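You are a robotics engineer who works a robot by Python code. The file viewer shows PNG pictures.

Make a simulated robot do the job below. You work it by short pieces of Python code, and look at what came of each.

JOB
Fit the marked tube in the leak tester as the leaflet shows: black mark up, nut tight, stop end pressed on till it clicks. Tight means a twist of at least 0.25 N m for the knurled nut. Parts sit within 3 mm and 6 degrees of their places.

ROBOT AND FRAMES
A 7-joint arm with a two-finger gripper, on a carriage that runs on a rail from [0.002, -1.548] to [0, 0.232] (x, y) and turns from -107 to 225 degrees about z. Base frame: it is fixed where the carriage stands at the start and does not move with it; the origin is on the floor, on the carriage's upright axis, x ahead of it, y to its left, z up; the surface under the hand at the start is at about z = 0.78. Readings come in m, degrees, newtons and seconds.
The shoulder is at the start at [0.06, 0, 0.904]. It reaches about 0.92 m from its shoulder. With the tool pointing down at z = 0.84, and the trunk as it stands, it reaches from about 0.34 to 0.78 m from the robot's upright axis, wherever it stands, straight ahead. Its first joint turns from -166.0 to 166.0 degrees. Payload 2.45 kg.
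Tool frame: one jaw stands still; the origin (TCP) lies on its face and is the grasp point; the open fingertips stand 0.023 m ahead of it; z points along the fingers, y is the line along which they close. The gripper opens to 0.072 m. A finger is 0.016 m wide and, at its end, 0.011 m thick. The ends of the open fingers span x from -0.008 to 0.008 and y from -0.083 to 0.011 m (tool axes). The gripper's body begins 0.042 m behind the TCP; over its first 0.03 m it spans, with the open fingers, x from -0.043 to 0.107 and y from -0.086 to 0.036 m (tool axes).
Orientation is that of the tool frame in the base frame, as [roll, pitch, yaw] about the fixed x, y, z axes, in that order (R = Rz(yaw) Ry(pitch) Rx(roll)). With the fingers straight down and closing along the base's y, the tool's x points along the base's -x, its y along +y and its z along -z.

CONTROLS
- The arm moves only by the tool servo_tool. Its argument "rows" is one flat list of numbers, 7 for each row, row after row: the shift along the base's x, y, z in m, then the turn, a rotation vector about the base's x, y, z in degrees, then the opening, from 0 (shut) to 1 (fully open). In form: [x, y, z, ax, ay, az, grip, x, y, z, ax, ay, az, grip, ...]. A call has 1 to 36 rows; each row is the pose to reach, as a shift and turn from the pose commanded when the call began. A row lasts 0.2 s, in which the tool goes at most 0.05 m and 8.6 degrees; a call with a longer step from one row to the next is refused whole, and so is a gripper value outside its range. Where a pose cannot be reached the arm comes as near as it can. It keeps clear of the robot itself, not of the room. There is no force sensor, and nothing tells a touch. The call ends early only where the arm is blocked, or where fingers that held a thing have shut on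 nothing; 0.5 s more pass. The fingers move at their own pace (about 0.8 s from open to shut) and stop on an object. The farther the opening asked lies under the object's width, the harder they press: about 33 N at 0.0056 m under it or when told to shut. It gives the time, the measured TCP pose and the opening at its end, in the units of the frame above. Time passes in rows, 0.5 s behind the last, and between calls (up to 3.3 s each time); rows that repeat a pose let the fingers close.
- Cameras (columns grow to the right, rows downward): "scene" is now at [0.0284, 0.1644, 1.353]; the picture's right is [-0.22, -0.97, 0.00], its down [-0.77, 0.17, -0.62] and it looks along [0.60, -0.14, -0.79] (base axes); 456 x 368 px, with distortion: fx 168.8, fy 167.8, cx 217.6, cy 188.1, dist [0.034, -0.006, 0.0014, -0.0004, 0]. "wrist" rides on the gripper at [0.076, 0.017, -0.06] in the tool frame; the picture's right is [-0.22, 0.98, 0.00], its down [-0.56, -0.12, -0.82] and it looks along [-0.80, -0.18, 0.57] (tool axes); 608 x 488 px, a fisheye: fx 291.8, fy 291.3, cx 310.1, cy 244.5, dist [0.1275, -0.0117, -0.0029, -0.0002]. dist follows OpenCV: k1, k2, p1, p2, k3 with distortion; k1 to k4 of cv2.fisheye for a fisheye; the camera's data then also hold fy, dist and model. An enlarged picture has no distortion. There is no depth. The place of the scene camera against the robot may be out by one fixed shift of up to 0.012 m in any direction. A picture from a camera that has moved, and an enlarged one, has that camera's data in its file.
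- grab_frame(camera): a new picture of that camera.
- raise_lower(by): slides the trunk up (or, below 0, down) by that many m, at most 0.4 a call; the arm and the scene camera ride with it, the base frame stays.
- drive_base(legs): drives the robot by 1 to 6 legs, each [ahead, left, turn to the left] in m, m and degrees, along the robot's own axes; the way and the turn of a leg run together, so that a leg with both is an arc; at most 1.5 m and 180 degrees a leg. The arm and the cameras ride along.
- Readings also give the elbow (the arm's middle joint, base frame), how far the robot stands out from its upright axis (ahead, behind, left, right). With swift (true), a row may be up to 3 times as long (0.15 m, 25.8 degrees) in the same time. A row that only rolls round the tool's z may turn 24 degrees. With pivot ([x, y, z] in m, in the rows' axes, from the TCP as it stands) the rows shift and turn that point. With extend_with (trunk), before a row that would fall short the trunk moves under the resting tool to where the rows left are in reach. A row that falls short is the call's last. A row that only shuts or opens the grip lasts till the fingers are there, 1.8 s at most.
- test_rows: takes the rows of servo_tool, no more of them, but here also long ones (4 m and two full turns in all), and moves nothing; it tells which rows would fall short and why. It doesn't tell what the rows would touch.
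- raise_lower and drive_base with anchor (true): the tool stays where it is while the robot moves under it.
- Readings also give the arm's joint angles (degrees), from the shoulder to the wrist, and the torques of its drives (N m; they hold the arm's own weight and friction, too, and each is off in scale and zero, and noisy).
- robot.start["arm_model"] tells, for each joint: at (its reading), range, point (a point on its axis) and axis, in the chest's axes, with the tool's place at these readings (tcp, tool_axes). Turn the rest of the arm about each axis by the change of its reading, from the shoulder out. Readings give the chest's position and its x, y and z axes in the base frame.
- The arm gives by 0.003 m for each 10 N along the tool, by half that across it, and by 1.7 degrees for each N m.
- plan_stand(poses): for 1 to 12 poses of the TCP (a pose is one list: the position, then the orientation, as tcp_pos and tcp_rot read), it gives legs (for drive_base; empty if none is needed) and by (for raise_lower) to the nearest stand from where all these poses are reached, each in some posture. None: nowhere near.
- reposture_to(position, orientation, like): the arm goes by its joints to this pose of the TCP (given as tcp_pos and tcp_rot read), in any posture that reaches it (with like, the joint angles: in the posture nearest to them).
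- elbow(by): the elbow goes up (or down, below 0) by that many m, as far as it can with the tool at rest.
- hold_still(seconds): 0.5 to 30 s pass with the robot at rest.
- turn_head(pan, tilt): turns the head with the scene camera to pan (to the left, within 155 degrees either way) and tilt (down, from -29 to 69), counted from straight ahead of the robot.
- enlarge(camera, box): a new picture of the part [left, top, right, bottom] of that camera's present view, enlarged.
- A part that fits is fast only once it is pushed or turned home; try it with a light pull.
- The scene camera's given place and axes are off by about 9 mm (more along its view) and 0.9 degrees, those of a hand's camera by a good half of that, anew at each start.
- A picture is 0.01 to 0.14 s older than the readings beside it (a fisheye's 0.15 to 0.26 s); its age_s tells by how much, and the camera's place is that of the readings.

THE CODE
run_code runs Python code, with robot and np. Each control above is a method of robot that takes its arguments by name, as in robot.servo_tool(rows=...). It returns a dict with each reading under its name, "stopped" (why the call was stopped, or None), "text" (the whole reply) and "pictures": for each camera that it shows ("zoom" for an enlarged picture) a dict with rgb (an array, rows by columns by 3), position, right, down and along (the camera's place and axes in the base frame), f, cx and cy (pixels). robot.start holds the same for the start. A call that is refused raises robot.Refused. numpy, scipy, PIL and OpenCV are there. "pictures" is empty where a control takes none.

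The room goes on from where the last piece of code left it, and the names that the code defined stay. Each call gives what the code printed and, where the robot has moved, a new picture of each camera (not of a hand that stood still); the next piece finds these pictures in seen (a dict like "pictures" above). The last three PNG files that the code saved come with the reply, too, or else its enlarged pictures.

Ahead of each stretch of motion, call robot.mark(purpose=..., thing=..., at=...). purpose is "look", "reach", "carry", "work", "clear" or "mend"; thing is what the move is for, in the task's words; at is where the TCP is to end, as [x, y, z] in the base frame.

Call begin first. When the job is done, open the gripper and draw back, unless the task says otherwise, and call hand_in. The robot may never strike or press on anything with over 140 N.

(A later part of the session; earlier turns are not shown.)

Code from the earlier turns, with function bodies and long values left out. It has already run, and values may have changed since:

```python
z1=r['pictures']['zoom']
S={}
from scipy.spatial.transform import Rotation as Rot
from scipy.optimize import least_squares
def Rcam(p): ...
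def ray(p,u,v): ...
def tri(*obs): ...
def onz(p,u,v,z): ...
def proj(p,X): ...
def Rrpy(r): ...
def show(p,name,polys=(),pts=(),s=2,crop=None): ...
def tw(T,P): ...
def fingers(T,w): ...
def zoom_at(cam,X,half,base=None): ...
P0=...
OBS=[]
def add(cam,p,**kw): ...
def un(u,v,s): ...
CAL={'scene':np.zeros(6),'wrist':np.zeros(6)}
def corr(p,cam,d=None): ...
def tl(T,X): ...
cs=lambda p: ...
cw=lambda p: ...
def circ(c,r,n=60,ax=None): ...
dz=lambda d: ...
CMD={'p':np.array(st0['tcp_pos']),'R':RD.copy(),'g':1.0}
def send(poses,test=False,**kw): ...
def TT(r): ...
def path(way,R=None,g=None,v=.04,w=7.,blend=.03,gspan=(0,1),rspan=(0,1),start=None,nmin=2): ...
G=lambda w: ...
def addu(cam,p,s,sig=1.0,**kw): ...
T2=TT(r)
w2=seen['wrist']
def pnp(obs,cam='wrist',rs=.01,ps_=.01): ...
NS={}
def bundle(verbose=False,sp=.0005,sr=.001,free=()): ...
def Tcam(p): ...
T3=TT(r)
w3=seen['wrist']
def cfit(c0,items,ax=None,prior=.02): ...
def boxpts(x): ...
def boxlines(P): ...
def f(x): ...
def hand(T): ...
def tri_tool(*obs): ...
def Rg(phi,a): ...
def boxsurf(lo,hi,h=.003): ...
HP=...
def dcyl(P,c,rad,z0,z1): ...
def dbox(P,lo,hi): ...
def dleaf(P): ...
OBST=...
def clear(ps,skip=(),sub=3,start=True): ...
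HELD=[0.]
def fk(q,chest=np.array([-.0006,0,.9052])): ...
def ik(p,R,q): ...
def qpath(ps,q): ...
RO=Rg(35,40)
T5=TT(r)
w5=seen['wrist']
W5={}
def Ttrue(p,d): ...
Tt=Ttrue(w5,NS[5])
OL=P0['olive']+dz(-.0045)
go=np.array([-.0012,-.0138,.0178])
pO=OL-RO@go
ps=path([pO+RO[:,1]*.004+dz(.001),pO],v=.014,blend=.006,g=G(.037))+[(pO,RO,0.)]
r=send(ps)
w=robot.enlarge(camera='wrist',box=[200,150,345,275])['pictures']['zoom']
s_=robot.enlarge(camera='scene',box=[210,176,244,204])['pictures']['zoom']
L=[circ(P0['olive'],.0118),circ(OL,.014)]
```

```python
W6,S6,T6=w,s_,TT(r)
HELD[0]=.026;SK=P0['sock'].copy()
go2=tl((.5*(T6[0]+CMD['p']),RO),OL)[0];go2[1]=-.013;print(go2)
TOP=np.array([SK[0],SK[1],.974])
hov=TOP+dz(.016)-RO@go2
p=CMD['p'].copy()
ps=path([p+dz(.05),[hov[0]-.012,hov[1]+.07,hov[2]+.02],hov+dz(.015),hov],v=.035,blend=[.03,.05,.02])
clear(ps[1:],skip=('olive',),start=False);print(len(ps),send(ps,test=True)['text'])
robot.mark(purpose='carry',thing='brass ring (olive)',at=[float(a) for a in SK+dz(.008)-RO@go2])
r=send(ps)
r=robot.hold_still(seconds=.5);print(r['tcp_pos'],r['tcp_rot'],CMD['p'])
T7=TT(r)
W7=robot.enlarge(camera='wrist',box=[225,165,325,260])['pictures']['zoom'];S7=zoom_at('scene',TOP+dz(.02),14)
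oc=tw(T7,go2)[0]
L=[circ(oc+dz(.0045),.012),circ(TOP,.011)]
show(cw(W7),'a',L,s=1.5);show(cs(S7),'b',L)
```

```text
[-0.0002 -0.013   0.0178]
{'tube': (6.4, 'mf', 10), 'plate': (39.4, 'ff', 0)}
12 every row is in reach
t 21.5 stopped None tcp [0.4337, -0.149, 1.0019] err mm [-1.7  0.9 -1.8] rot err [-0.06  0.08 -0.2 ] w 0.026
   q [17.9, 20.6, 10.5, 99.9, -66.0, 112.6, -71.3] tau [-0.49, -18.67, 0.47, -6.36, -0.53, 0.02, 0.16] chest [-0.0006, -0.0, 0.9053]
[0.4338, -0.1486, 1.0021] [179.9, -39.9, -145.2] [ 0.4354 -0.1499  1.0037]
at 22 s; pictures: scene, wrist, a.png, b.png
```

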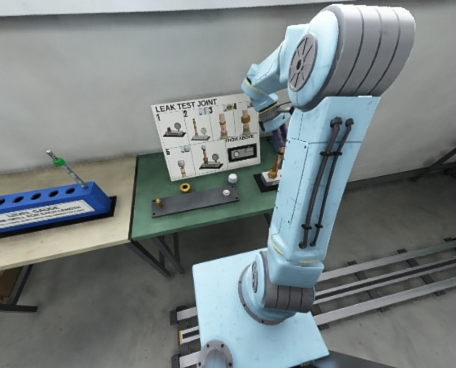

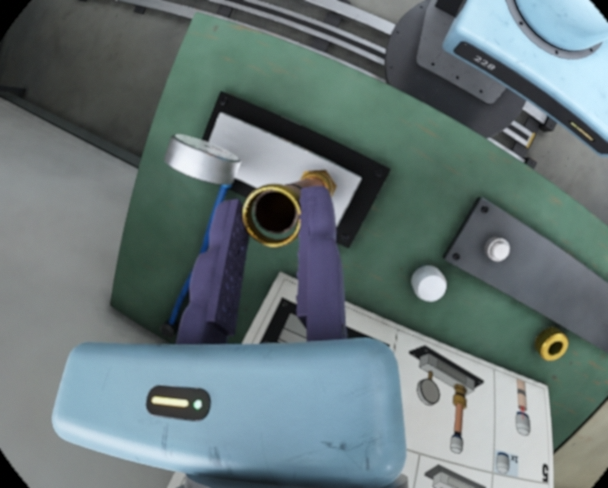

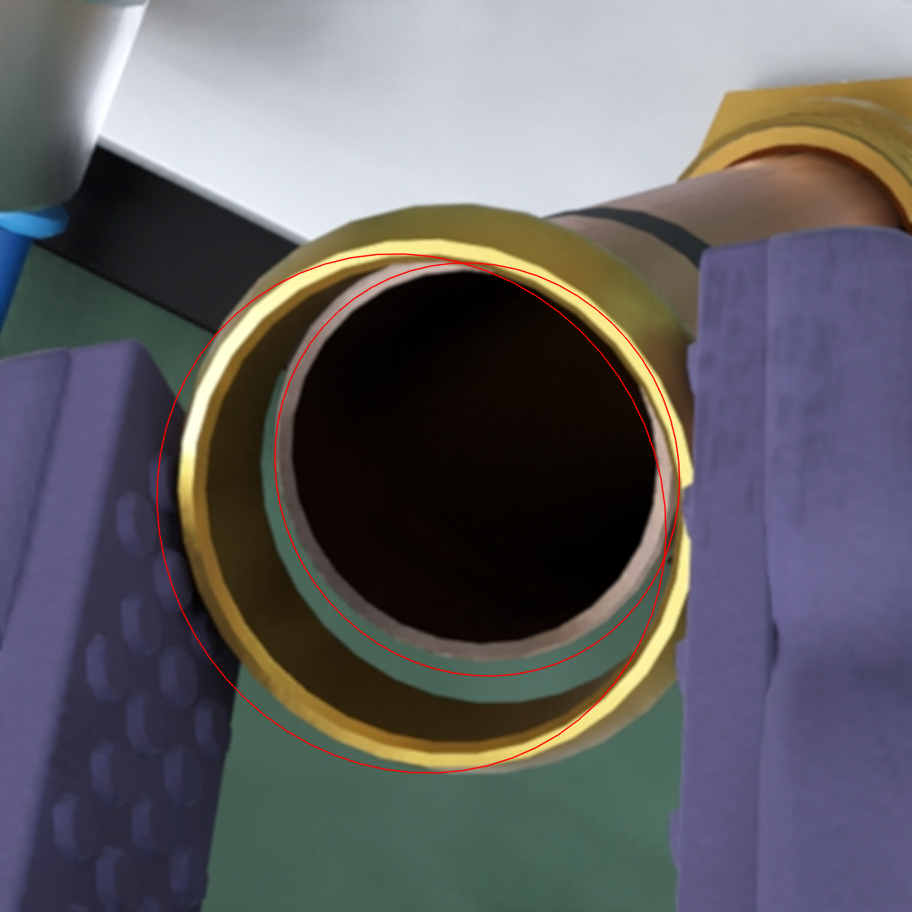

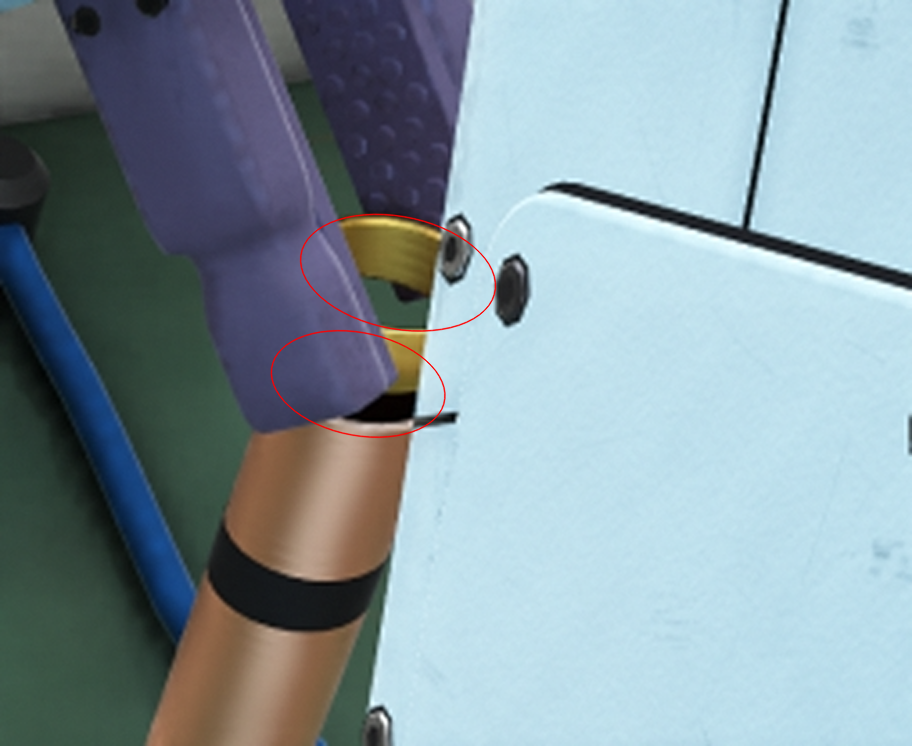

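```python
from scipy.ndimage import map_coordinates,gaussian_filter
def edges(p,c,rad,ax=None,win=6,pol=0,n=72,mask=None,thr=4):
    """edge points near a projected circle; pol=+1: brighter outside, -1: darker outside"""
    im=gaussian_filter(p['rgb'].astype(float),(1,1,0));uv=proj(p,circ(c,rad,n,ax))[:-1];c0=uv.mean(0);out=[]
    for i in range(n):
        if mask is not None and not mask(*uv[i]): continue
        tg=uv[(i+1)%n]-uv[i-1];nr=np.array([tg[1],-tg[0]]);nr/=np.linalg.norm(nr)
        if nr@(uv[i]-c0)<0:nr=-nr
        s=np.arange(-win,win+.01,.25);xy=uv[i]+s[:,None]*nr
        v=np.stack([map_coordinates(im[...,k],xy.T[::-1],order=3,mode='nearest',prefilter=False) for k in range(3)],1);gd=np.gradient(v,axis=0)*4
        m=np.linalg.norm(gd,axis=1) if pol==0 else pol*gd.sum(1)/1.7
        j=np.argmax(m)
        if m[j]>thr and 0<j<len(s)-1: out.append(tuple(xy[j]))
    return out
def cfit2(c0,items,rad0,ax=None,rprior=None,zfix=None,tilt=False):
    """items: (pic,scale,radius index,dz,pts); radii are fitted too"""
    c0=np.array(c0,float);rad0=np.array(rad0,float);rp=np.array(rprior if rprior is not None else [.002]*len(rad0))
    def f(x):
        r=[];a=np.array([x[3],x[4],1.]);a/=np.linalg.norm(a)
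        for p,s,k,d,pts in items:
            if not len(pts):continue
            uv=proj(p,circ(x[:3]+a*d,x[5+k],720,a))[:-1];q=(np.array(pts)+.5)/s-.5
            i=np.argmin(np.linalg.norm(uv[None]-q[:,None],axis=2),1);tg=uv[(i+1)%720]-uv[i-1];tg/=np.linalg.norm(tg,axis=1)[:,None];e=q-uv[i]
            r+=list(tg[:,0]*e[:,1]-tg[:,1]*e[:,0])
        return np.r_[r,(x[:3]-c0)/[.02,.02,zfix or .02],x[3:5]/(.1 if tilt else 1e-4),(x[5:]-rad0)/rp]
    def jac(x): f0=f(x);return np.array([(f(x+np.eye(len(x))[i]*1e-6)-f0)/1e-6 for i in range(len(x))]).T
    s=least_squares(f,np.r_[c0,0,0,rad0],jac=jac,x_scale=.001,loss='soft_l1');k=5+len(rad0)
    print('c',s.x[:3].round(5).tolist(),'tilt',np.degrees(s.x[3:5]).round(1),'r mm',(s.x[5:]*1000).round(2),'n',len(s.fun)-k,'med',np.median(np.abs(s.fun[:-k])).round(2),'last',s.fun[-k-3:-k].round(1));return s.x
A=cw(W7);B=cs(S7)
xt=cfit2(TOP,[(A,1.5,0,0,[(278,450),(490,661),(678,470),(350,608)]),(A,1.5,1,0,[(293,450),(490,641),(657,470),(440,273)])],[.011,.010],rprior=[1e-6,.001])
e_in=edges(A,xt[:3],xt[6],pol=1,win=4,mask=lambda u,v:not(u>310 and v<270));e_out=edges(A,xt[:3],xt[5],win=4,mask=lambda u,v:v>260 and u<430)
xt=cfit2(TOP,[(A,1,0,0,e_out),(A,1,1,0,e_in)],[.011,.010],rprior=[1e-6,.001])
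xt2=cfit2(TOP,[(A,1,0,0,e_out),(A,1,1,0,e_in),(B,2,1,0,[(380,422),(355,420),(405,422)])],[.011,.010])
xo=cfit2(oc+dz(.0045),[(A,1.5,0,0,[(179,490),(420,240),(460,768),(240,325),(255,685),(600,320),(630,680)]),(A,1.5,1,-.0005,[(208,490),(445,740),(280,665),(600,665)]),
  (B,2,0,0,[(380,213),(420,220),(405,334)])],[.012,.0113])
e_b=[(261,460),(500,702),(340,632),(600,680),(283,550),(420,686)]
for h in(.008,.009,.010):
    xb=cfit2(xo[:3]+dz(-h+.0005),[(A,1.5,0,0,e_b)],[xo[6]],rprior=[1e-5],zfix=1e-6)
show(A,'a',[circ(xt2[:3],xt2[5]),circ(xt2[:3],xt2[6]),circ(xo[:3],xo[5]),circ(xo[:3]+dz(-.0005),xo[6]),circ(xo[:3]+dz(-.0095),xo[6])],s=1.5)
```

```text
c [0.43325, -0.16754, 0.97275] tilt [-0.  0.] r mm [11.    9.94] n 8 med 0.37 last [-0.4 -0.3 -0.1]
c [0.43337, -0.16767, 0.97251] tilt [ 0. -0.] r mm [11.   10.01] n 90 med 0.38 last [ 0.3  0.1 -0.1]
c [0.43243, -0.16704, 0.97606] tilt [ 0. -0.] r mm [10.71  9.74] n 93 med 0.38 last [-0.5  0.   0.5]
c [0.431, -0.16481, 0.99359] tilt [-0. -0.] r mm [11.96 10.6 ] n 14 med 1.21 last [0.8 0.4 1.7]
c [0.43083, -0.16433, 0.98609] tilt [0. 0.] r mm [10.6] n 6 med 1.56 last [ 4.   0.5 -1. ]
c [0.4312, -0.16452, 0.98509] tilt [0. 0.] r mm [10.6] n 6 med 1.74 last [ 4.6  0.5 -1.1]
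c [0.43158, -0.16471, 0.98409] tilt [0. 0.] r mm [10.6] n 6 med 1.92 last [ 5.3  0.6 -1.3]
at 22 s; pictures: a.png
```

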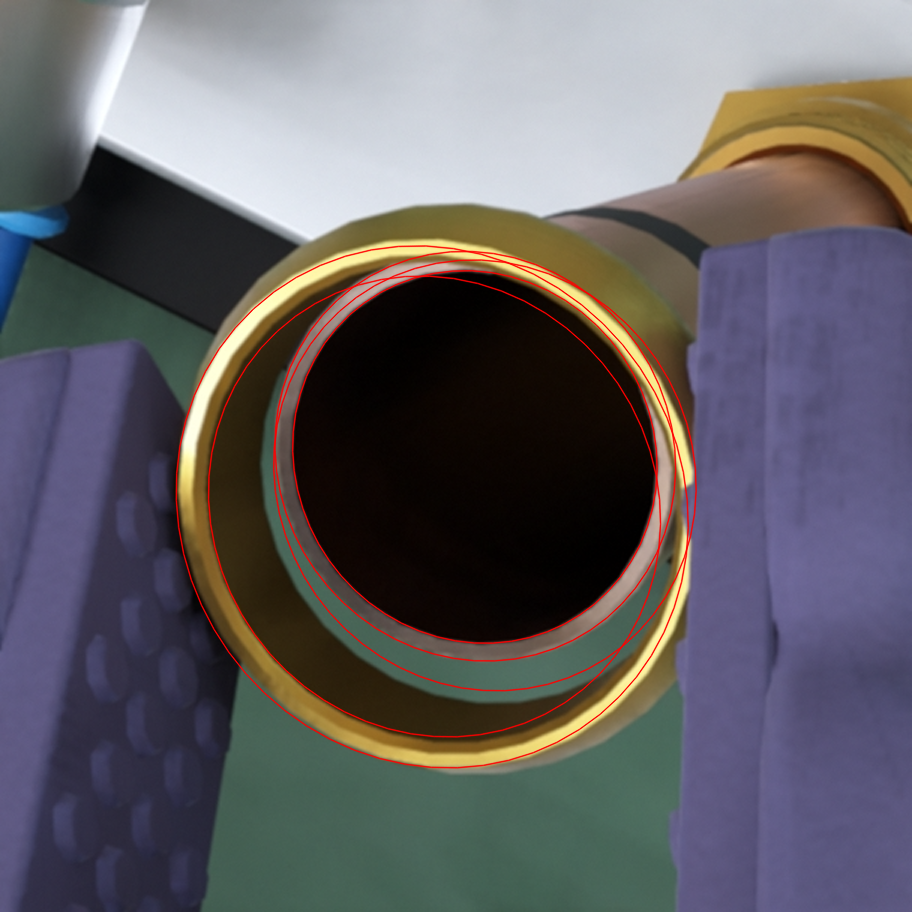

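```python
def olive_fit(A,c0):
    eo=edges(A,c0,.0123,pol=-1,win=5,mask=lambda u,v:u<440)
    ei=edges(A,c0+dz(-.0005),.0113,pol=1,win=6,mask=lambda u,v:u>320 and v<250)
    return cfit2(c0,[(A,1,0,0,eo),(A,1,1,-.0005,ei)],[.0123,.0113],rprior=[1e-6,.001])
def tube_fit(A,c0,mask=lambda u,v:not(u>310 and v<270),win=5):
    for w_ in(win,3):
        x=cfit2(c0,[(A,1,0,0,edges(A,c0,.010,pol=1,win=w_,mask=mask))],[.010],rprior=[1e-6]);c0=x[:3]
    return x
o_=np.array(A['position']);xo=olive_fit(A,o_+(xo[:3]-o_)*1.027)
off=xt[:3]-xo[:3];print('offset mm',off*1000,'ring in tool',tl(Tcam(W7),xo[:3]));olt=tl(Tcam(W7),xo[:3])[0]
p=CMD['p'].copy();d=np.array([.0018,-.0025,0])
r=send([(p+d*.7+dz(-.003),RO,0.),(p+d+dz(-.0065),RO,0.)])
r=robot.hold_still(seconds=.5);print(r['tcp_pos'])
W8=robot.enlarge(camera='wrist',box=[225,165,325,260])['pictures']['zoom'];S8=zoom_at('scene',TOP+dz(.02),14)
A=cw(W8);L=[circ(tw(Tcam(W8),olt)[0],.0123),circ(xt[:3],.010)]
show(A,'a',L,s=1.5);show(cs(S8),'b',L)
```

```text
c [0.43134, -0.16499, 0.99154] tilt [-0.  0.] r mm [12.3  11.24] n 57 med 0.24 last [ 0.1 -0.4 -1.4]
offset mm [  2.0234  -2.6718 -19.0294] ring in tool [[ 0.0015 -0.0136  0.0152]]
t 22.9 stopped None tcp [0.4359, -0.1514, 0.9961] err mm [-1.3  1.  -1.1] rot err [ 0.12 -0.04 -0.26] w 0.026
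   q [18.1, 21.3, 10.4, 99.7, -65.8, 111.8, -70.8] tau [-0.44, -18.73, 0.49, -6.3, -0.52, 0.02, 0.16] chest [-0.0006, -0.0, 0.9053]
[0.4359, -0.1514, 0.9959]
at 23 s; pictures: scene, wrist, a.png, b.png
```

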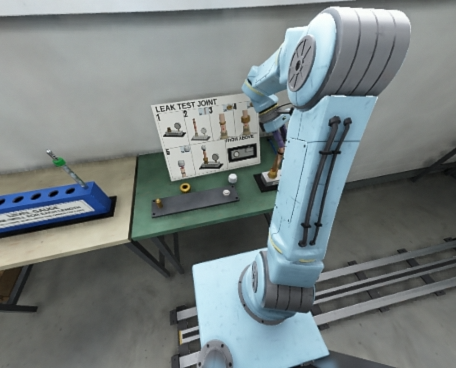

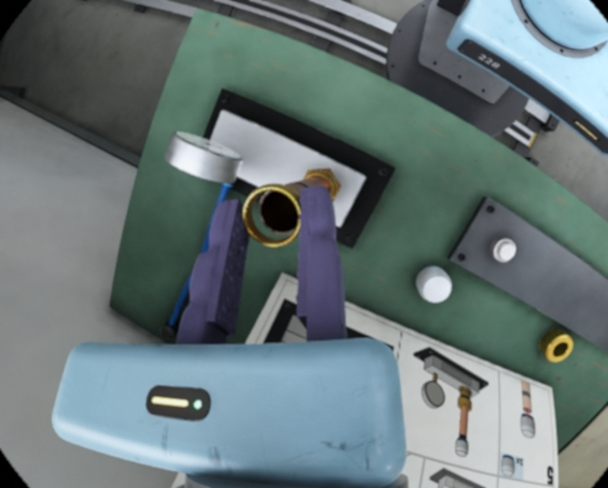

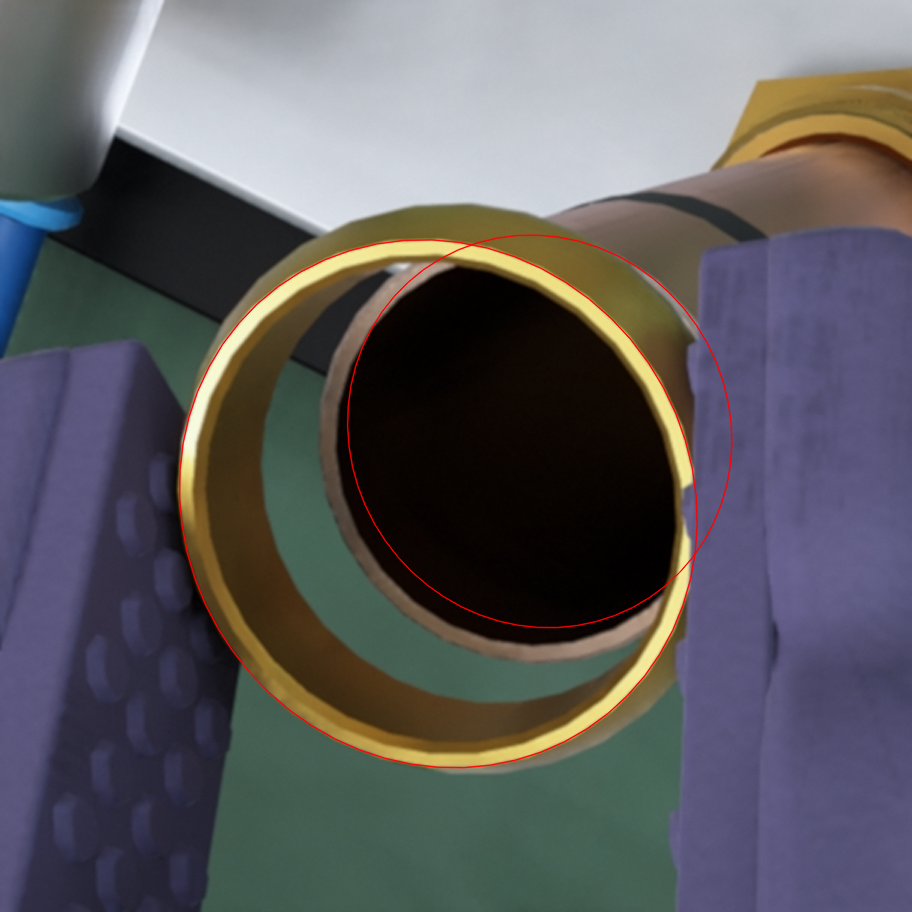

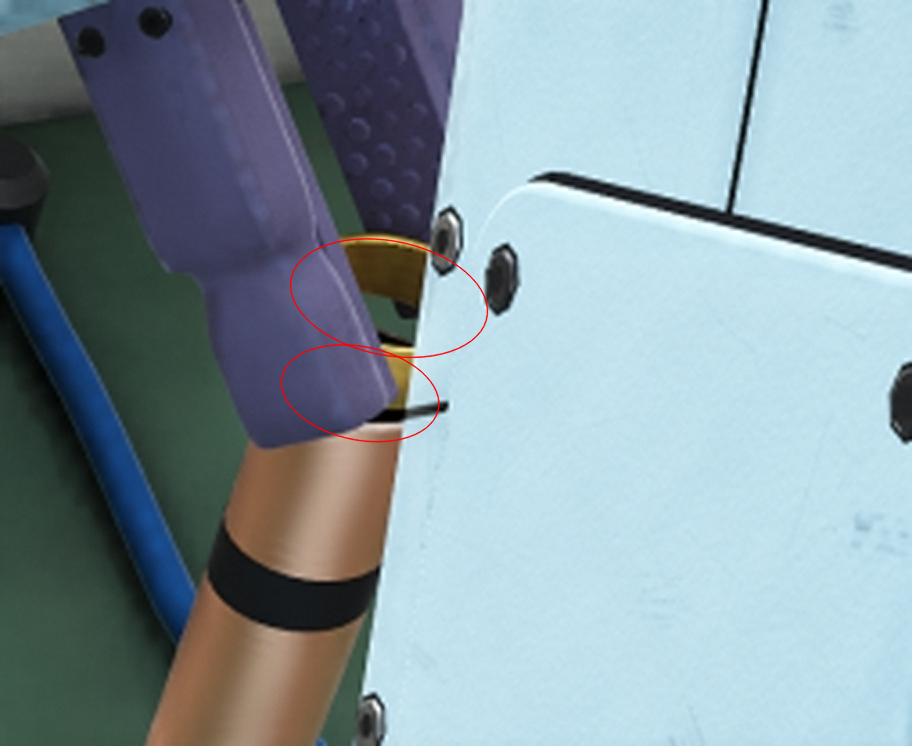

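```python
x1=cfit2(xt[:3],[(A,1.5,0,0,[(335,430),(545,644),(440,275),(400,590),(650,605)])],[.010],rprior=[1e-6])
oc_uv=proj(A,tw(Tcam(W8),olt))[0]
inb=lambda u,v:np.hypot(u-oc_uv[0],v-oc_uv[1])<150
x1=tube_fit(A,x1[:3],mask=inb)
o8=tw(Tcam(W8),olt)[0];print('offset',(x1[:3]-o8)*1000)
for gap in(.0115,.0125,.0135):
    x=cfit2([x1[0],x1[1],o8[2]-gap],[(A,1,0,0,edges(A,x1[:3],.010,pol=1,win=3,mask=inb))],[.010],zfix=1e-6);print(gap,(x[:3]-o8)*1000)
xb=cfit2(o8+dz(-.008),[(A,1.5,0,0,e_b)],[.01125],rprior=[1e-6])
eb=edges(A,xb[:3],.01125,win=4,mask=lambda u,v:v>260 and u<400)
xb=cfit2(xb[:3],[(A,1,0,0,eb)],[.01125],rprior=[1e-6]);print('bore bottom - top',(xb[:3]-o8)*1000,'tube - bore bottom',(x1[:3]-xb[:3])*1000)
cfit2(o8,[(A,1,0,0,edges(A,o8,.0123,pol=-1,win=4,mask=lambda u,v:u<440))],[.0123],rprior=[1e-6],tilt=True)
print(tl(Tcam(W7),xt[:3]),tl(Tcam(W8),x1[:3]),RO@(tl(Tcam(W7),xt[:3])-tl(Tcam(W8),x1[:3]))[0]*1000)
```

```text
c [0.43491, -0.16805, 0.97146] tilt [0. 0.] r mm [10.] n 5 med 0.58 last [-0.4 -0.2  0.6]
c [0.43459, -0.1679, 0.9722] tilt [0. 0.] r mm [10.] n 36 med 0.17 last [-0.1  0.2 -0.1]
c [0.43459, -0.1679, 0.9722] tilt [0. 0.] r mm [10.] n 36 med 0.24 last [-0.  -0.  -0.3]
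offset [ -0.9539   0.5924 -13.6345]
c [0.43406, -0.16756, 0.97434] tilt [0. 0.] r mm [9.83] n 36 med 0.24 last [-0.  -0.  -0.3]
0.0115 [ -1.4858   0.9331 -11.5   ]
c [0.43431, -0.16772, 0.97334] tilt [0. 0.] r mm [9.91] n 36 med 0.24 last [-0.  -0.  -0.3]
0.0125 [ -1.2363   0.7734 -12.5   ]
c [0.43456, -0.16788, 0.97234] tilt [0. 0.] r mm [9.99] n 36 med 0.24 last [-0.  -0.  -0.3]
0.0135 [ -0.9868   0.6137 -13.5   ]
c [0.43356, -0.16745, 0.98228] tilt [ 0. -0.] r mm [11.25] n 6 med 0.56 last [-0.4 -0.6  0.7]
c [0.43553, -0.16851, 0.97743] tilt [0. 0.] r mm [11.25] n 27 med 0.13 last [-0.1 -0.  -0.1]
bore bottom - top [-0.0178 -0.0206 -8.4066] tube - bore bottom [-0.936  0.613 -5.228]
c [0.43555, -0.16849, 0.9858] tilt [0.1 0.3] r mm [12.3] n 56 med 0.22 last [-0.2  0.1 -0.3]
[[-0.0108 -0.0169  0.0297]] [[-0.0069 -0.0126  0.0259]] [ 2.9793 -3.264  -5.393 ]
at 23 s; pictures: none, as the robot has not moved
```

```python
p=CMD['p'].copy();d=np.array([-.0010,.00065,0])
r=send([(p+d+dz(-.003),RO,0.)])
r=robot.hold_still(seconds=.5);print(r['tcp_pos'])
W9=robot.enlarge(camera='wrist',box=[225,165,325,260])['pictures']['zoom']
A=cw(W9);o9=tw(Tcam(W9),olt)[0]
x2=tube_fit(A,o9+dz(-.0105),mask=inb,win=14);print('offset',(x2[:3]-o9)*1000)
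show(A,'a',[circ(o9,.0123),circ(x2[:3],.010)],s=1.5)
```

```text
t 23.8 stopped None tcp [0.4354, -0.151, 0.994] err mm [-0.8  0.7 -0.2] rot err [-0.12  0.04 -0.24] w 0.026
   q [18.2, 21.4, 10.5, 100.2, -65.4, 111.0, -70.1] tau [-0.09, -18.12, 0.42, -6.57, -0.53, 0.08, 0.11] chest [-0.0006, -0.0, 0.9053]
[0.4354, -0.1509, 0.9942]
c [0.43386, -0.16756, 0.97236] tilt [-0. -0.] r mm [10.] n 41 med 0.21 last [-0.1  0.5 -0.2]
c [0.43391, -0.16759, 0.97224] tilt [ 0. -0.] r mm [10.] n 40 med 0.19 last [ 0.2 -0.1 -0.3]
offset [  0.0857   0.3999 -10.4504]
at 24 s; pictures: scene, wrist, a.png
```

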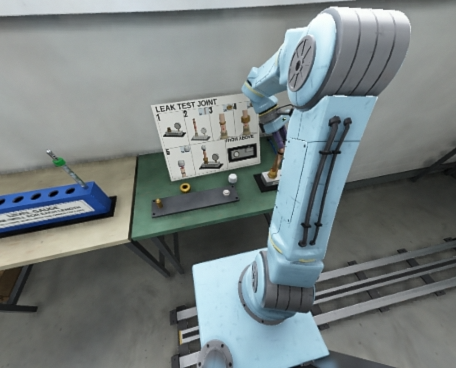

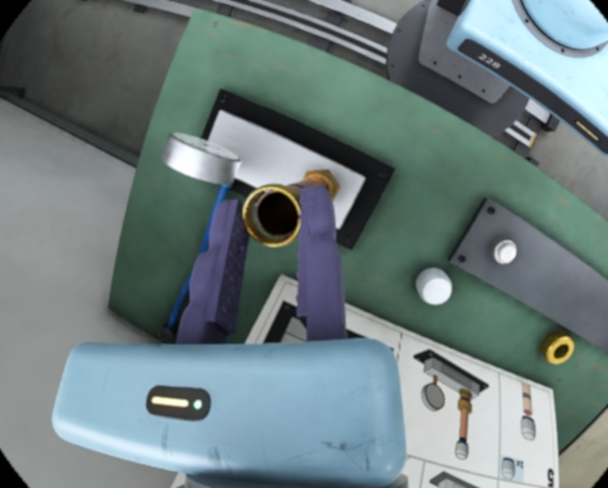

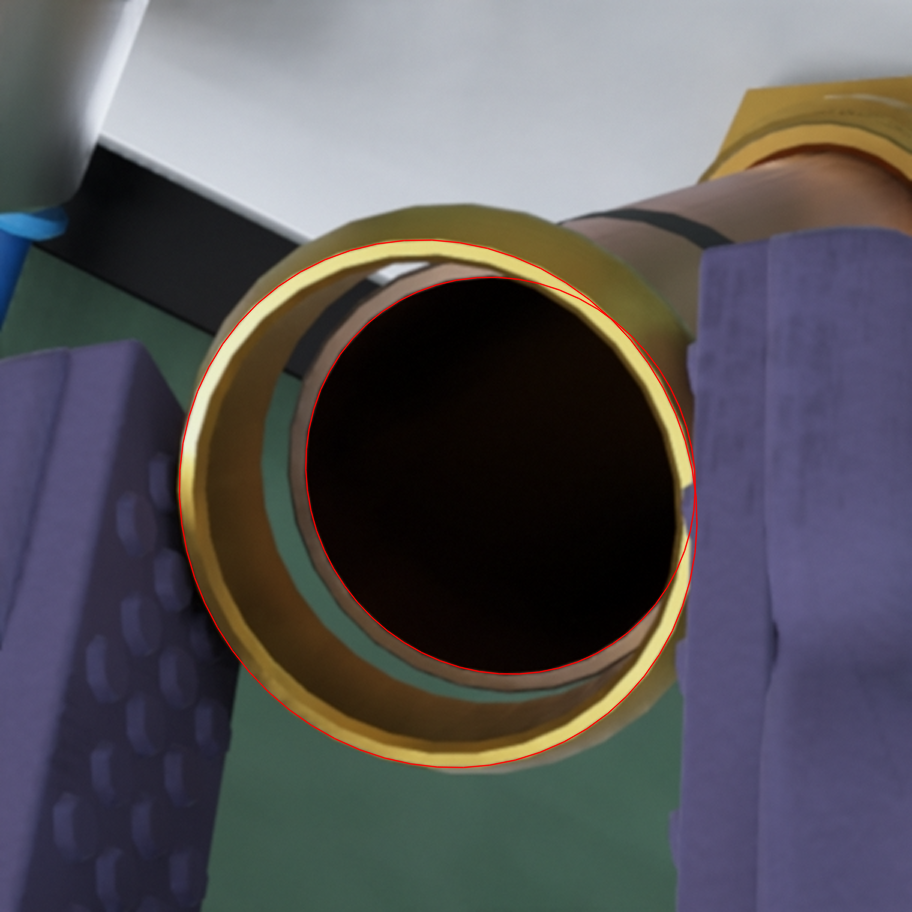

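```python
p=CMD['p'].copy();d=np.array([0,.0004,0])
r=send([(p+d+dz(-k),RO,0.) for k in(.001,.003,.005,.007)])
W9=robot.enlarge(camera='wrist',box=[225,165,325,260])['pictures']['zoom']
A=cw(W9);o9=tw(Tcam(W9),olt)[0]
x2=tube_fit(A,o9+dz(-.004),mask=inb,win=14);print('offset',(x2[:3]-o9)*1000)
show(A,'a',[circ(o9,.0123),circ(x2[:3],.010)],s=1.5)
```

```text
t 25.4 stopped None tcp [0.437, -0.1516, 0.9864] err mm [ 0.8 -0.3 -0.8] rot err [-0.06  0.08 -0.2 ] w 0.026
   q [18.2, 22.0, 10.6, 100.7, -64.9, 109.8, -68.9] tau [-0.56, -18.35, 0.18, -6.77, -0.61, 0.21, 0.1] chest [-0.0005, -0.0, 0.9053]
c [0.43548, -0.16942, 0.97129] tilt [0. 0.] r mm [10.] n 46 med 0.22 last [ 0.1 -0.1 -0.3]
c [0.43547, -0.16942, 0.9713] tilt [ 0. -0.] r mm [10.] n 44 med 0.24 last [ 0.   0.  -0.2]
offset [-0.2135 -0.0243 -4.2171]
at 25 s; pictures: scene, wrist, a.png
```

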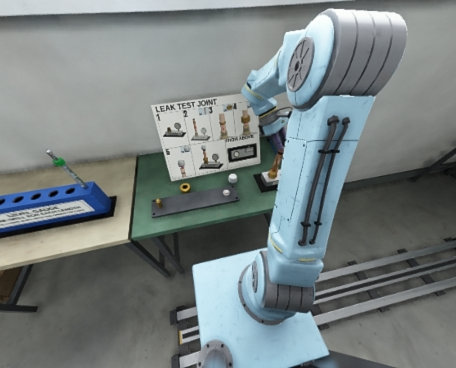

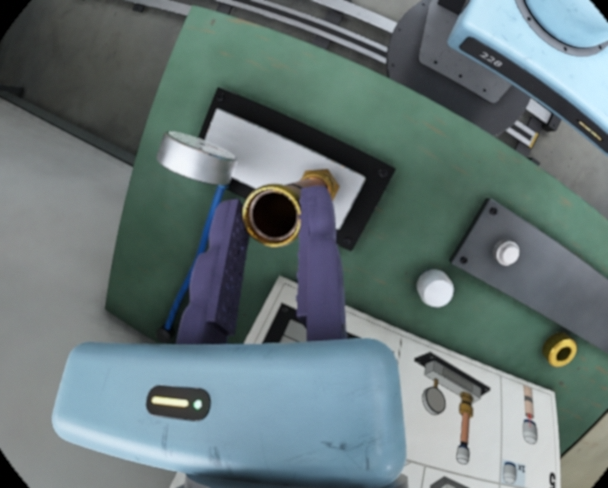

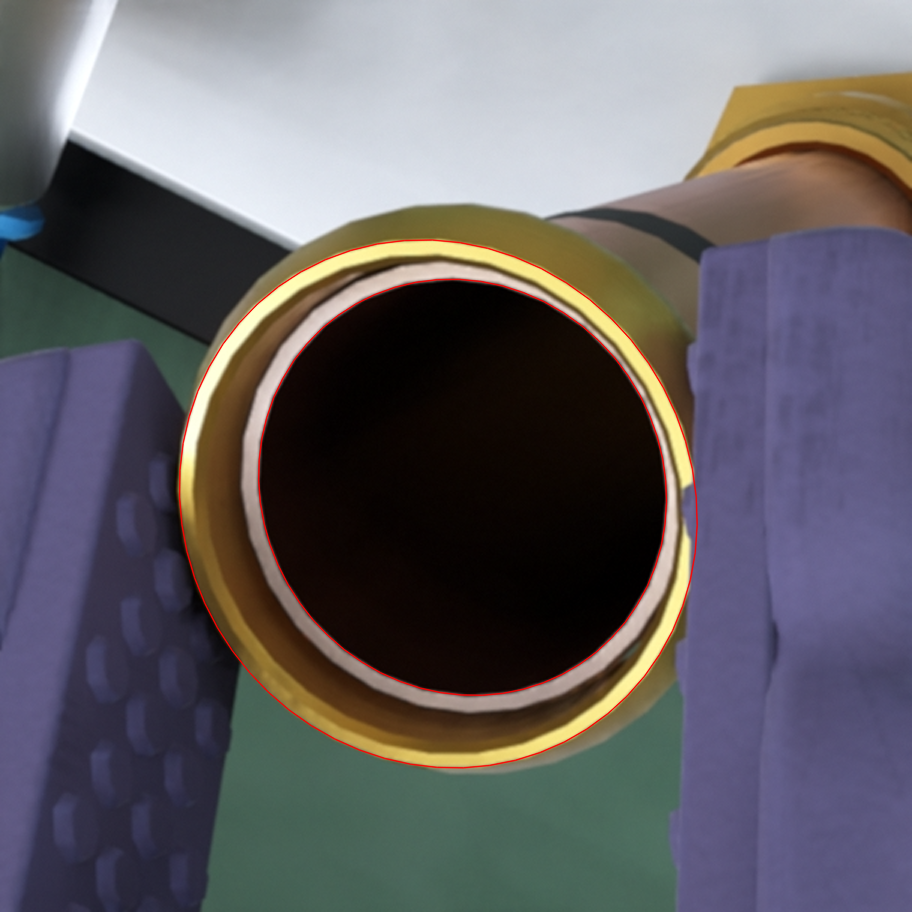

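```python
p=CMD['p'].copy();pe=p+[0,.0005,-.108]
for hn in HP: print(hn,round(OBST['tube'](tw((pe,RO),HP[hn])).min()*1000,1),end='; ')
ps=path([pe],v=.016)
clear(ps)
r=send(ps)
s_=zoom_at('scene',SK+dz(.05),30);w=robot.enlarge(camera='wrist',box=[120,130,380,360])['pictures']['zoom']
```

```text
palm 12.1; dark 44.0; cam 10.1; brk 10.2; flange 23.1; wrist 52.5; ff 0.8; {'tube': (0.4, 'ff', 0), 'body': (0.9, 'ff', 8), 'block': (36.4, 'ff', 8), 'gauge': (39.0, 'mf', 5)}
t 27.5 stopped None tcp [0.4349, -0.1486, 0.8783] err mm [-1.3  2.2 -0.9] rot err [ 0.06  0.04 -0.16] w 0.026
   q [20.1, 30.7, 13.7, 108.8, -60.3, 92.3, -50.8] tau [0.14, -21.06, 0.69, -5.35, -0.36, 0.25, 0.12] chest [-0.0005, -0.0, 0.9055]
at 28 s; pictures: scene, wrist, 082_zoom.png, 083_zoom.png
```

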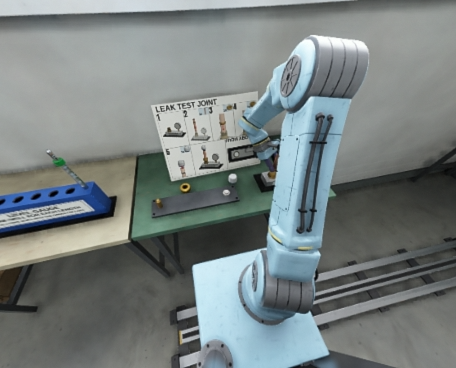

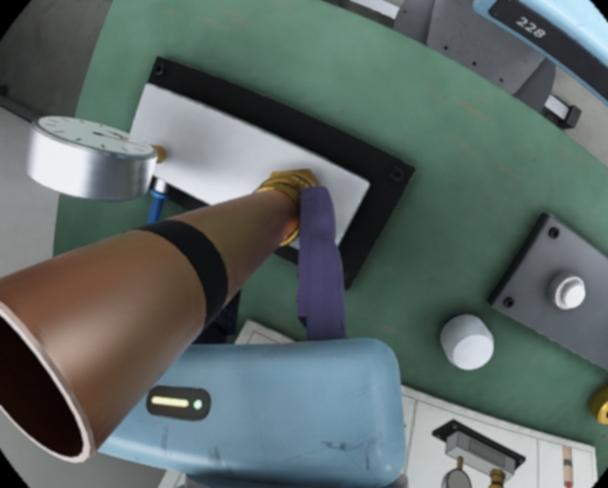

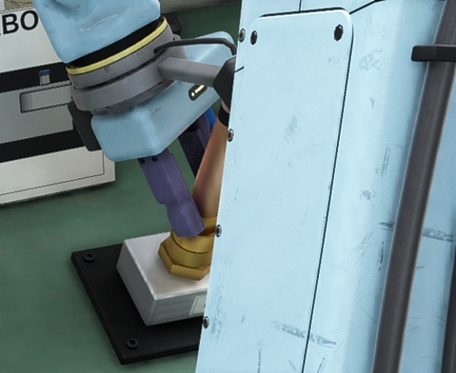

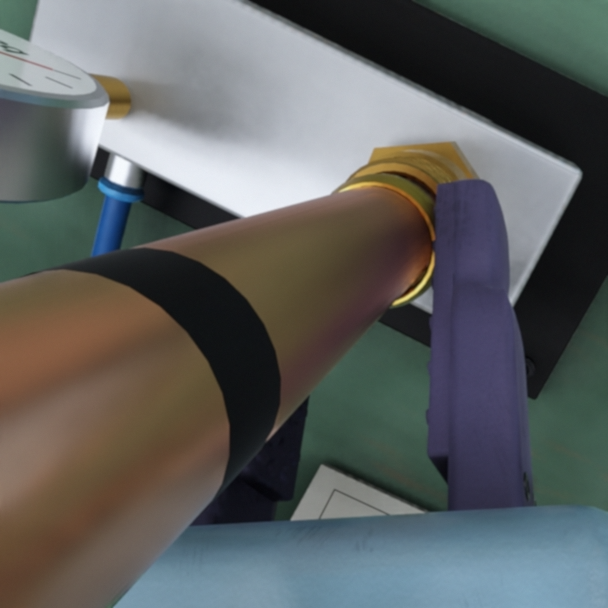

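```python
CMD['p']=CMD['p']+[-.0003,.0007,-.0007]   # book-keeping only
ZT=.7826
RN=Rg(110,40);gn=np.array([0,-.0207,.017]);NC=np.r_[P0['nut'][:2],.7948];pN=NC-RN@gn
preN=pN+RN[:,1]*.006+dz(.032)
p=CMD['p'].copy();p1=p+RO[:,1]*.003+dz(.001);p2=p1-RO[:,2]*.052+RO[:,1]*.003
a_=[(p,RO,G(.046))]
b_=path([p1,p2,[.462,.06,.905],preN+dz(.03),preN],R=RN,g=G(.057),v=.035,blend=[.002,.02,.08,.03],rspan=(.12,.85),start=a_[-1])
HELD[0]=0;clear(b_,skip=('olive',),start=False);print(len(b_),send(a_+b_,test=True)['text'])
clear([(pN,RN,G(.052))],skip=('olive',),start=False)
for i in range(1,7): clear(b_[i:i+2],skip=('olive',),start=False)
print(qpath(b_,r['joint angles'])[-1])
```

```text
{'tube': (4.9, 'ff', 0), 'body': (6.3, 'ff', 0), 'gauge': (28.4, 'mf', 0), 'leaf': (37.1, 'mf', 16), 'table': (34.5, 'ff', 16), 'plate': (23.6, 'ff', 16), 'nut': (17.1, 'ff', 16), 'peg': (30.5, 'dark', 16)}
17 every row is in reach
{'leaf': (22.0, 'mf', 0), 'table': (2.5, 'ff', 0), 'plate': (-3.3, 'ff', 0), 'nut': (-0.3, 'ff', 0), 'peg': (10.0, 'dark', 0)}
{'tube': (7.0, 'ff', 0), 'body': (21.8, 'ff', 0), 'gauge': (35.7, 'mf', 0)}
{'tube': (22.1, 'ff', 0)}
{'tube': (38.3, 'mf', 0)}
{}
{}
{}
[-17.5209  36.3818  32.7408 114.1249 -81.8571  86.6211 -49.7485]
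at 28 s; pictures: scene, wrist
```

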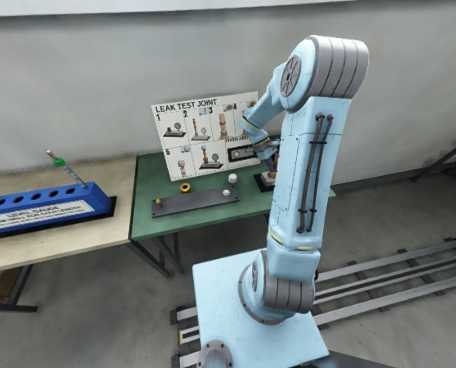

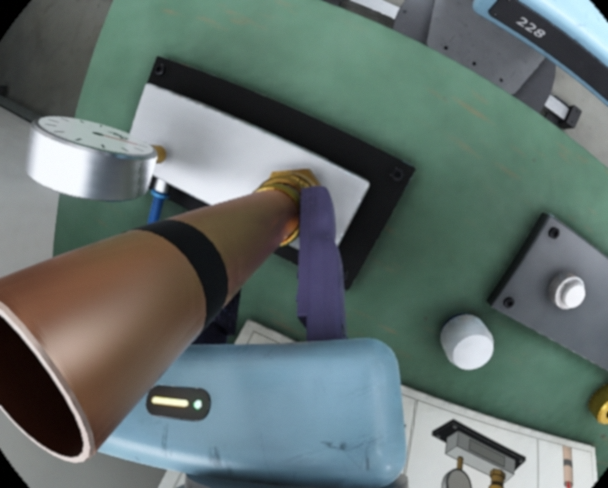

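```python
sp_=zoom_at('scene',[.43,.25,.80],26)
print('plate edge',onz(cs(S['nut']),0,308,.7926),onz(cs(S['nut']),455,216,.7926))
pg=np.r_[P0['tube'][:2],.7926];n=P0['nut']
show(cs(sp_),'a',[circ(pg,.0095),circ(pg+dz(.03),.0095),circ(n,.0118),circ(n+dz(-.002),.021),circ(np.r_[n[:2],ZT],.021)])
OBST['plate']=lambda P:dbox(P,[.365,-.006,.7],[.4425,.33,.7928])
for ph in(20,30,140,150,155,160,170):
    R=Rg(ph,40);pp=NC-R@gn+R[:,1]*.004
    print(ph,ik(pp,R,[-17.5,36.4,32.7,114.1,-81.9,86.6,-49.7]).round(0),end=' ');clear([(pp,R,G(.054))],skip=('olive',),start=False)
```

```text
plate edge [0.4416 0.2605 0.7926] [0.4447 0.13   0.7926]
20 [-12.  51.  25.  86. -42. 104. -14.] {'leaf': (-14.6, 'wrist', 0), 'table': (2.5, 'ff', 0), 'plate': (7.1, 'ff', 0), 'nut': (3.7, 'ff', 0)}
30 [-13.  51.  26.  87. -48. 105. -19.] {'leaf': (-0.2, 'wrist', 0), 'table': (2.5, 'ff', 0), 'plate': (2.9, 'ff', 0), 'nut': (3.7, 'ff', 0)}
140 [ -15.   35.   33.  128. -101.   69.  -47.] {'leaf': (31.4, 'mf', 0), 'table': (2.5, 'ff', 0), 'plate': (-1.0, 'ff', 0), 'nut': (3.7, 'ff', 0), 'peg': (31.7, 'dark', 0)}
150 [ -13.   33.   33.  132. -108.   63.  -47.] {'leaf': (36.1, 'mf', 0), 'table': (2.5, 'ff', 0), 'plate': (2.1, 'ff', 0), 'nut': (3.7, 'ff', 0), 'peg': (27.1, 'palm', 0)}
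155 [ -12.   33.   33.  133. -112.   61.  -47.] {'leaf': (38.8, 'mf', 0), 'table': (2.5, 'ff', 0), 'plate': (4.1, 'ff', 0), 'nut': (3.7, 'ff', 0), 'peg': (23.2, 'palm', 0)}
160 [ -11.   32.   33.  135. -116.   58.  -47.] {'table': (2.5, 'ff', 0), 'plate': (6.2, 'ff', 0), 'nut': (3.7, 'ff', 0), 'peg': (21.3, 'palm', 0)}
170 [  -8.   31.   33.  137. -126.   53.  -46.] {'table': (2.5, 'ff', 0), 'plate': (10.6, 'ff', 0), 'nut': (3.7, 'ff', 0), 'peg': (24.4, 'palm', 0)}
at 28 s; pictures: a.png
```

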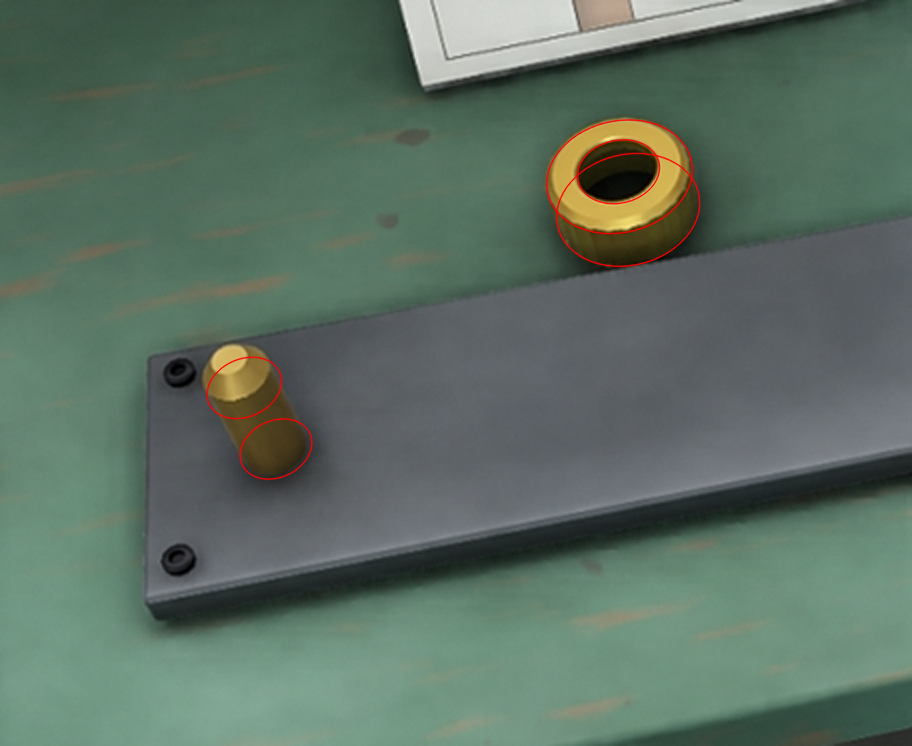

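```python
RN=Rg(160,40);pN=NC-RN@gn
preN=pN+RN[:,1]*.006+dz(.030)
b_=path([p1,p2,[.455,.08,.91],preN+dz(.035),preN],R=RN,g=G(.057),v=.035,w=8.3,blend=[.002,.02,.08,.03],rspan=(.09,.96),start=a_[-1])
clear(b_,skip=('olive',),start=False);tr=send(a_+b_,test=True)['text'];print(len(b_),tr)
for i in range(1,9): clear(b_[i:i+2],skip=('olive',),start=False)
Q=qpath(b_,r['joint angles']);print(Q.max(0),Q.min(0))
if tr.startswith('every row'):
    robot.mark(purpose='clear',thing='brass ring (olive)',at=[float(a) for a in p2])
    r=send(a_)
    robot.mark(purpose='reach',thing='knurled nut',at=[float(a) for a in pN])
    r=send(b_)
    r=robot.hold_still(seconds=.5);print(r['tcp_pos'],r['tcp_rot'],CMD['p'])
```

```text
{'tube': (4.8, 'ff', 0), 'body': (4.8, 'ff', 0), 'gauge': (27.7, 'mf', 0), 'table': (32.5, 'ff', 19), 'plate': (25.9, 'ff', 19), 'nut': (15.2, 'ff', 19), 'peg': (40.0, 'palm', 19)}
20 every row is in reach
{'tube': (5.8, 'ff', 0), 'body': (17.0, 'ff', 0), 'gauge': (33.4, 'mf', 0)}
{'tube': (13.2, 'ff', 0), 'body': (36.7, 'ff', 0)}
{'tube': (30.4, 'ff', 0)}
{}
{}
{}
{}
{}
[ 19.7641  30.4116  36.801  134.252  -60.3073  98.4254 -51.0447] [  -7.8602   20.5496   13.8425  104.7405 -110.144    56.0902  -62.6496]
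t 28.3 stopped None tcp [0.4347, -0.1487, 0.8785] err mm [-1.2  1.4 -0. ] rot err [ 0.01  0.13 -0.26] w 0.046
   q [20.1, 30.7, 13.7, 108.8, -60.3, 92.3, -50.8] tau [-0.34, -20.21, 0.69, -5.27, -0.45, 0.31, 0.11] chest [-0.0006, -0.0, 0.9055]
t 32.7 stopped None tcp [0.4521, 0.1752, 0.8383] err mm [0.1 0.7 0.5] rot err [-0.03 -0.09 -0.2 ] w 0.0579
   q [-7.7, 27.3, 36.1, 134.2, -109.6, 56.7, -53.4] tau [0.16, -16.66, 2.06, -4.03, -0.34, 0.2, 0.14] chest [-0.0006, -0.0, 0.9051]
[0.4522, 0.175, 0.8385] [180.0, -40.1, -20.2] [0.452  0.1745 0.8378]
at 33 s; pictures: scene, wrist
```

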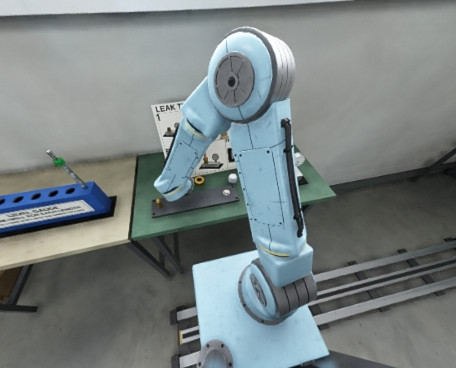

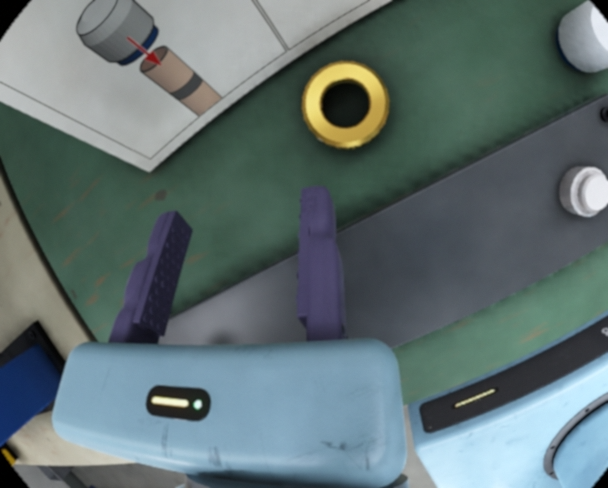

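```python
T10=TT(r);w10=seen['wrist']
nw=onz(cw(w10),345.5,104,.8004);print(nw,onz(cs(seen['scene']),199,179,.8004))
W10={}
W10['n']=robot.enlarge(camera='wrist',box=[290,48,402,160])['pictures']['zoom']
S10=robot.enlarge(camera='scene',box=[180,160,245,205])['pictures']['zoom']
L=[circ(nw,.0118),circ(nw+dz(-.002),.021)]
show(cw(W10['n']),'a',L,s=1.5);show(cs(S10),'b',L+[circ(P0['cap'],.015)],[P0['s1'],P0['s2']]);show(cw(w10),'c',[circ(P0['nut'],.021),circ(P0['cap'],.015)],[P0['s1']],s=1.5)
print('leaflet corner',onz(cw(w10),150,171,ZT),onz(cw(w10),392,0,ZT),'before',onz(cs(sp_),*un(425,92,2),ZT),onz(cs(z1),421,289,ZT))
```

```text
[0.4954 0.1346 0.8004] [0.501  0.133  0.8004]
leaflet corner [0.5298 0.2546 0.7826] [0.5366 0.0838 0.7826] before [0.5307 0.2519 0.7826] [ 0.5483 -0.1683  0.7826]
at 33 s; pictures: a.png, b.png, c.png
```

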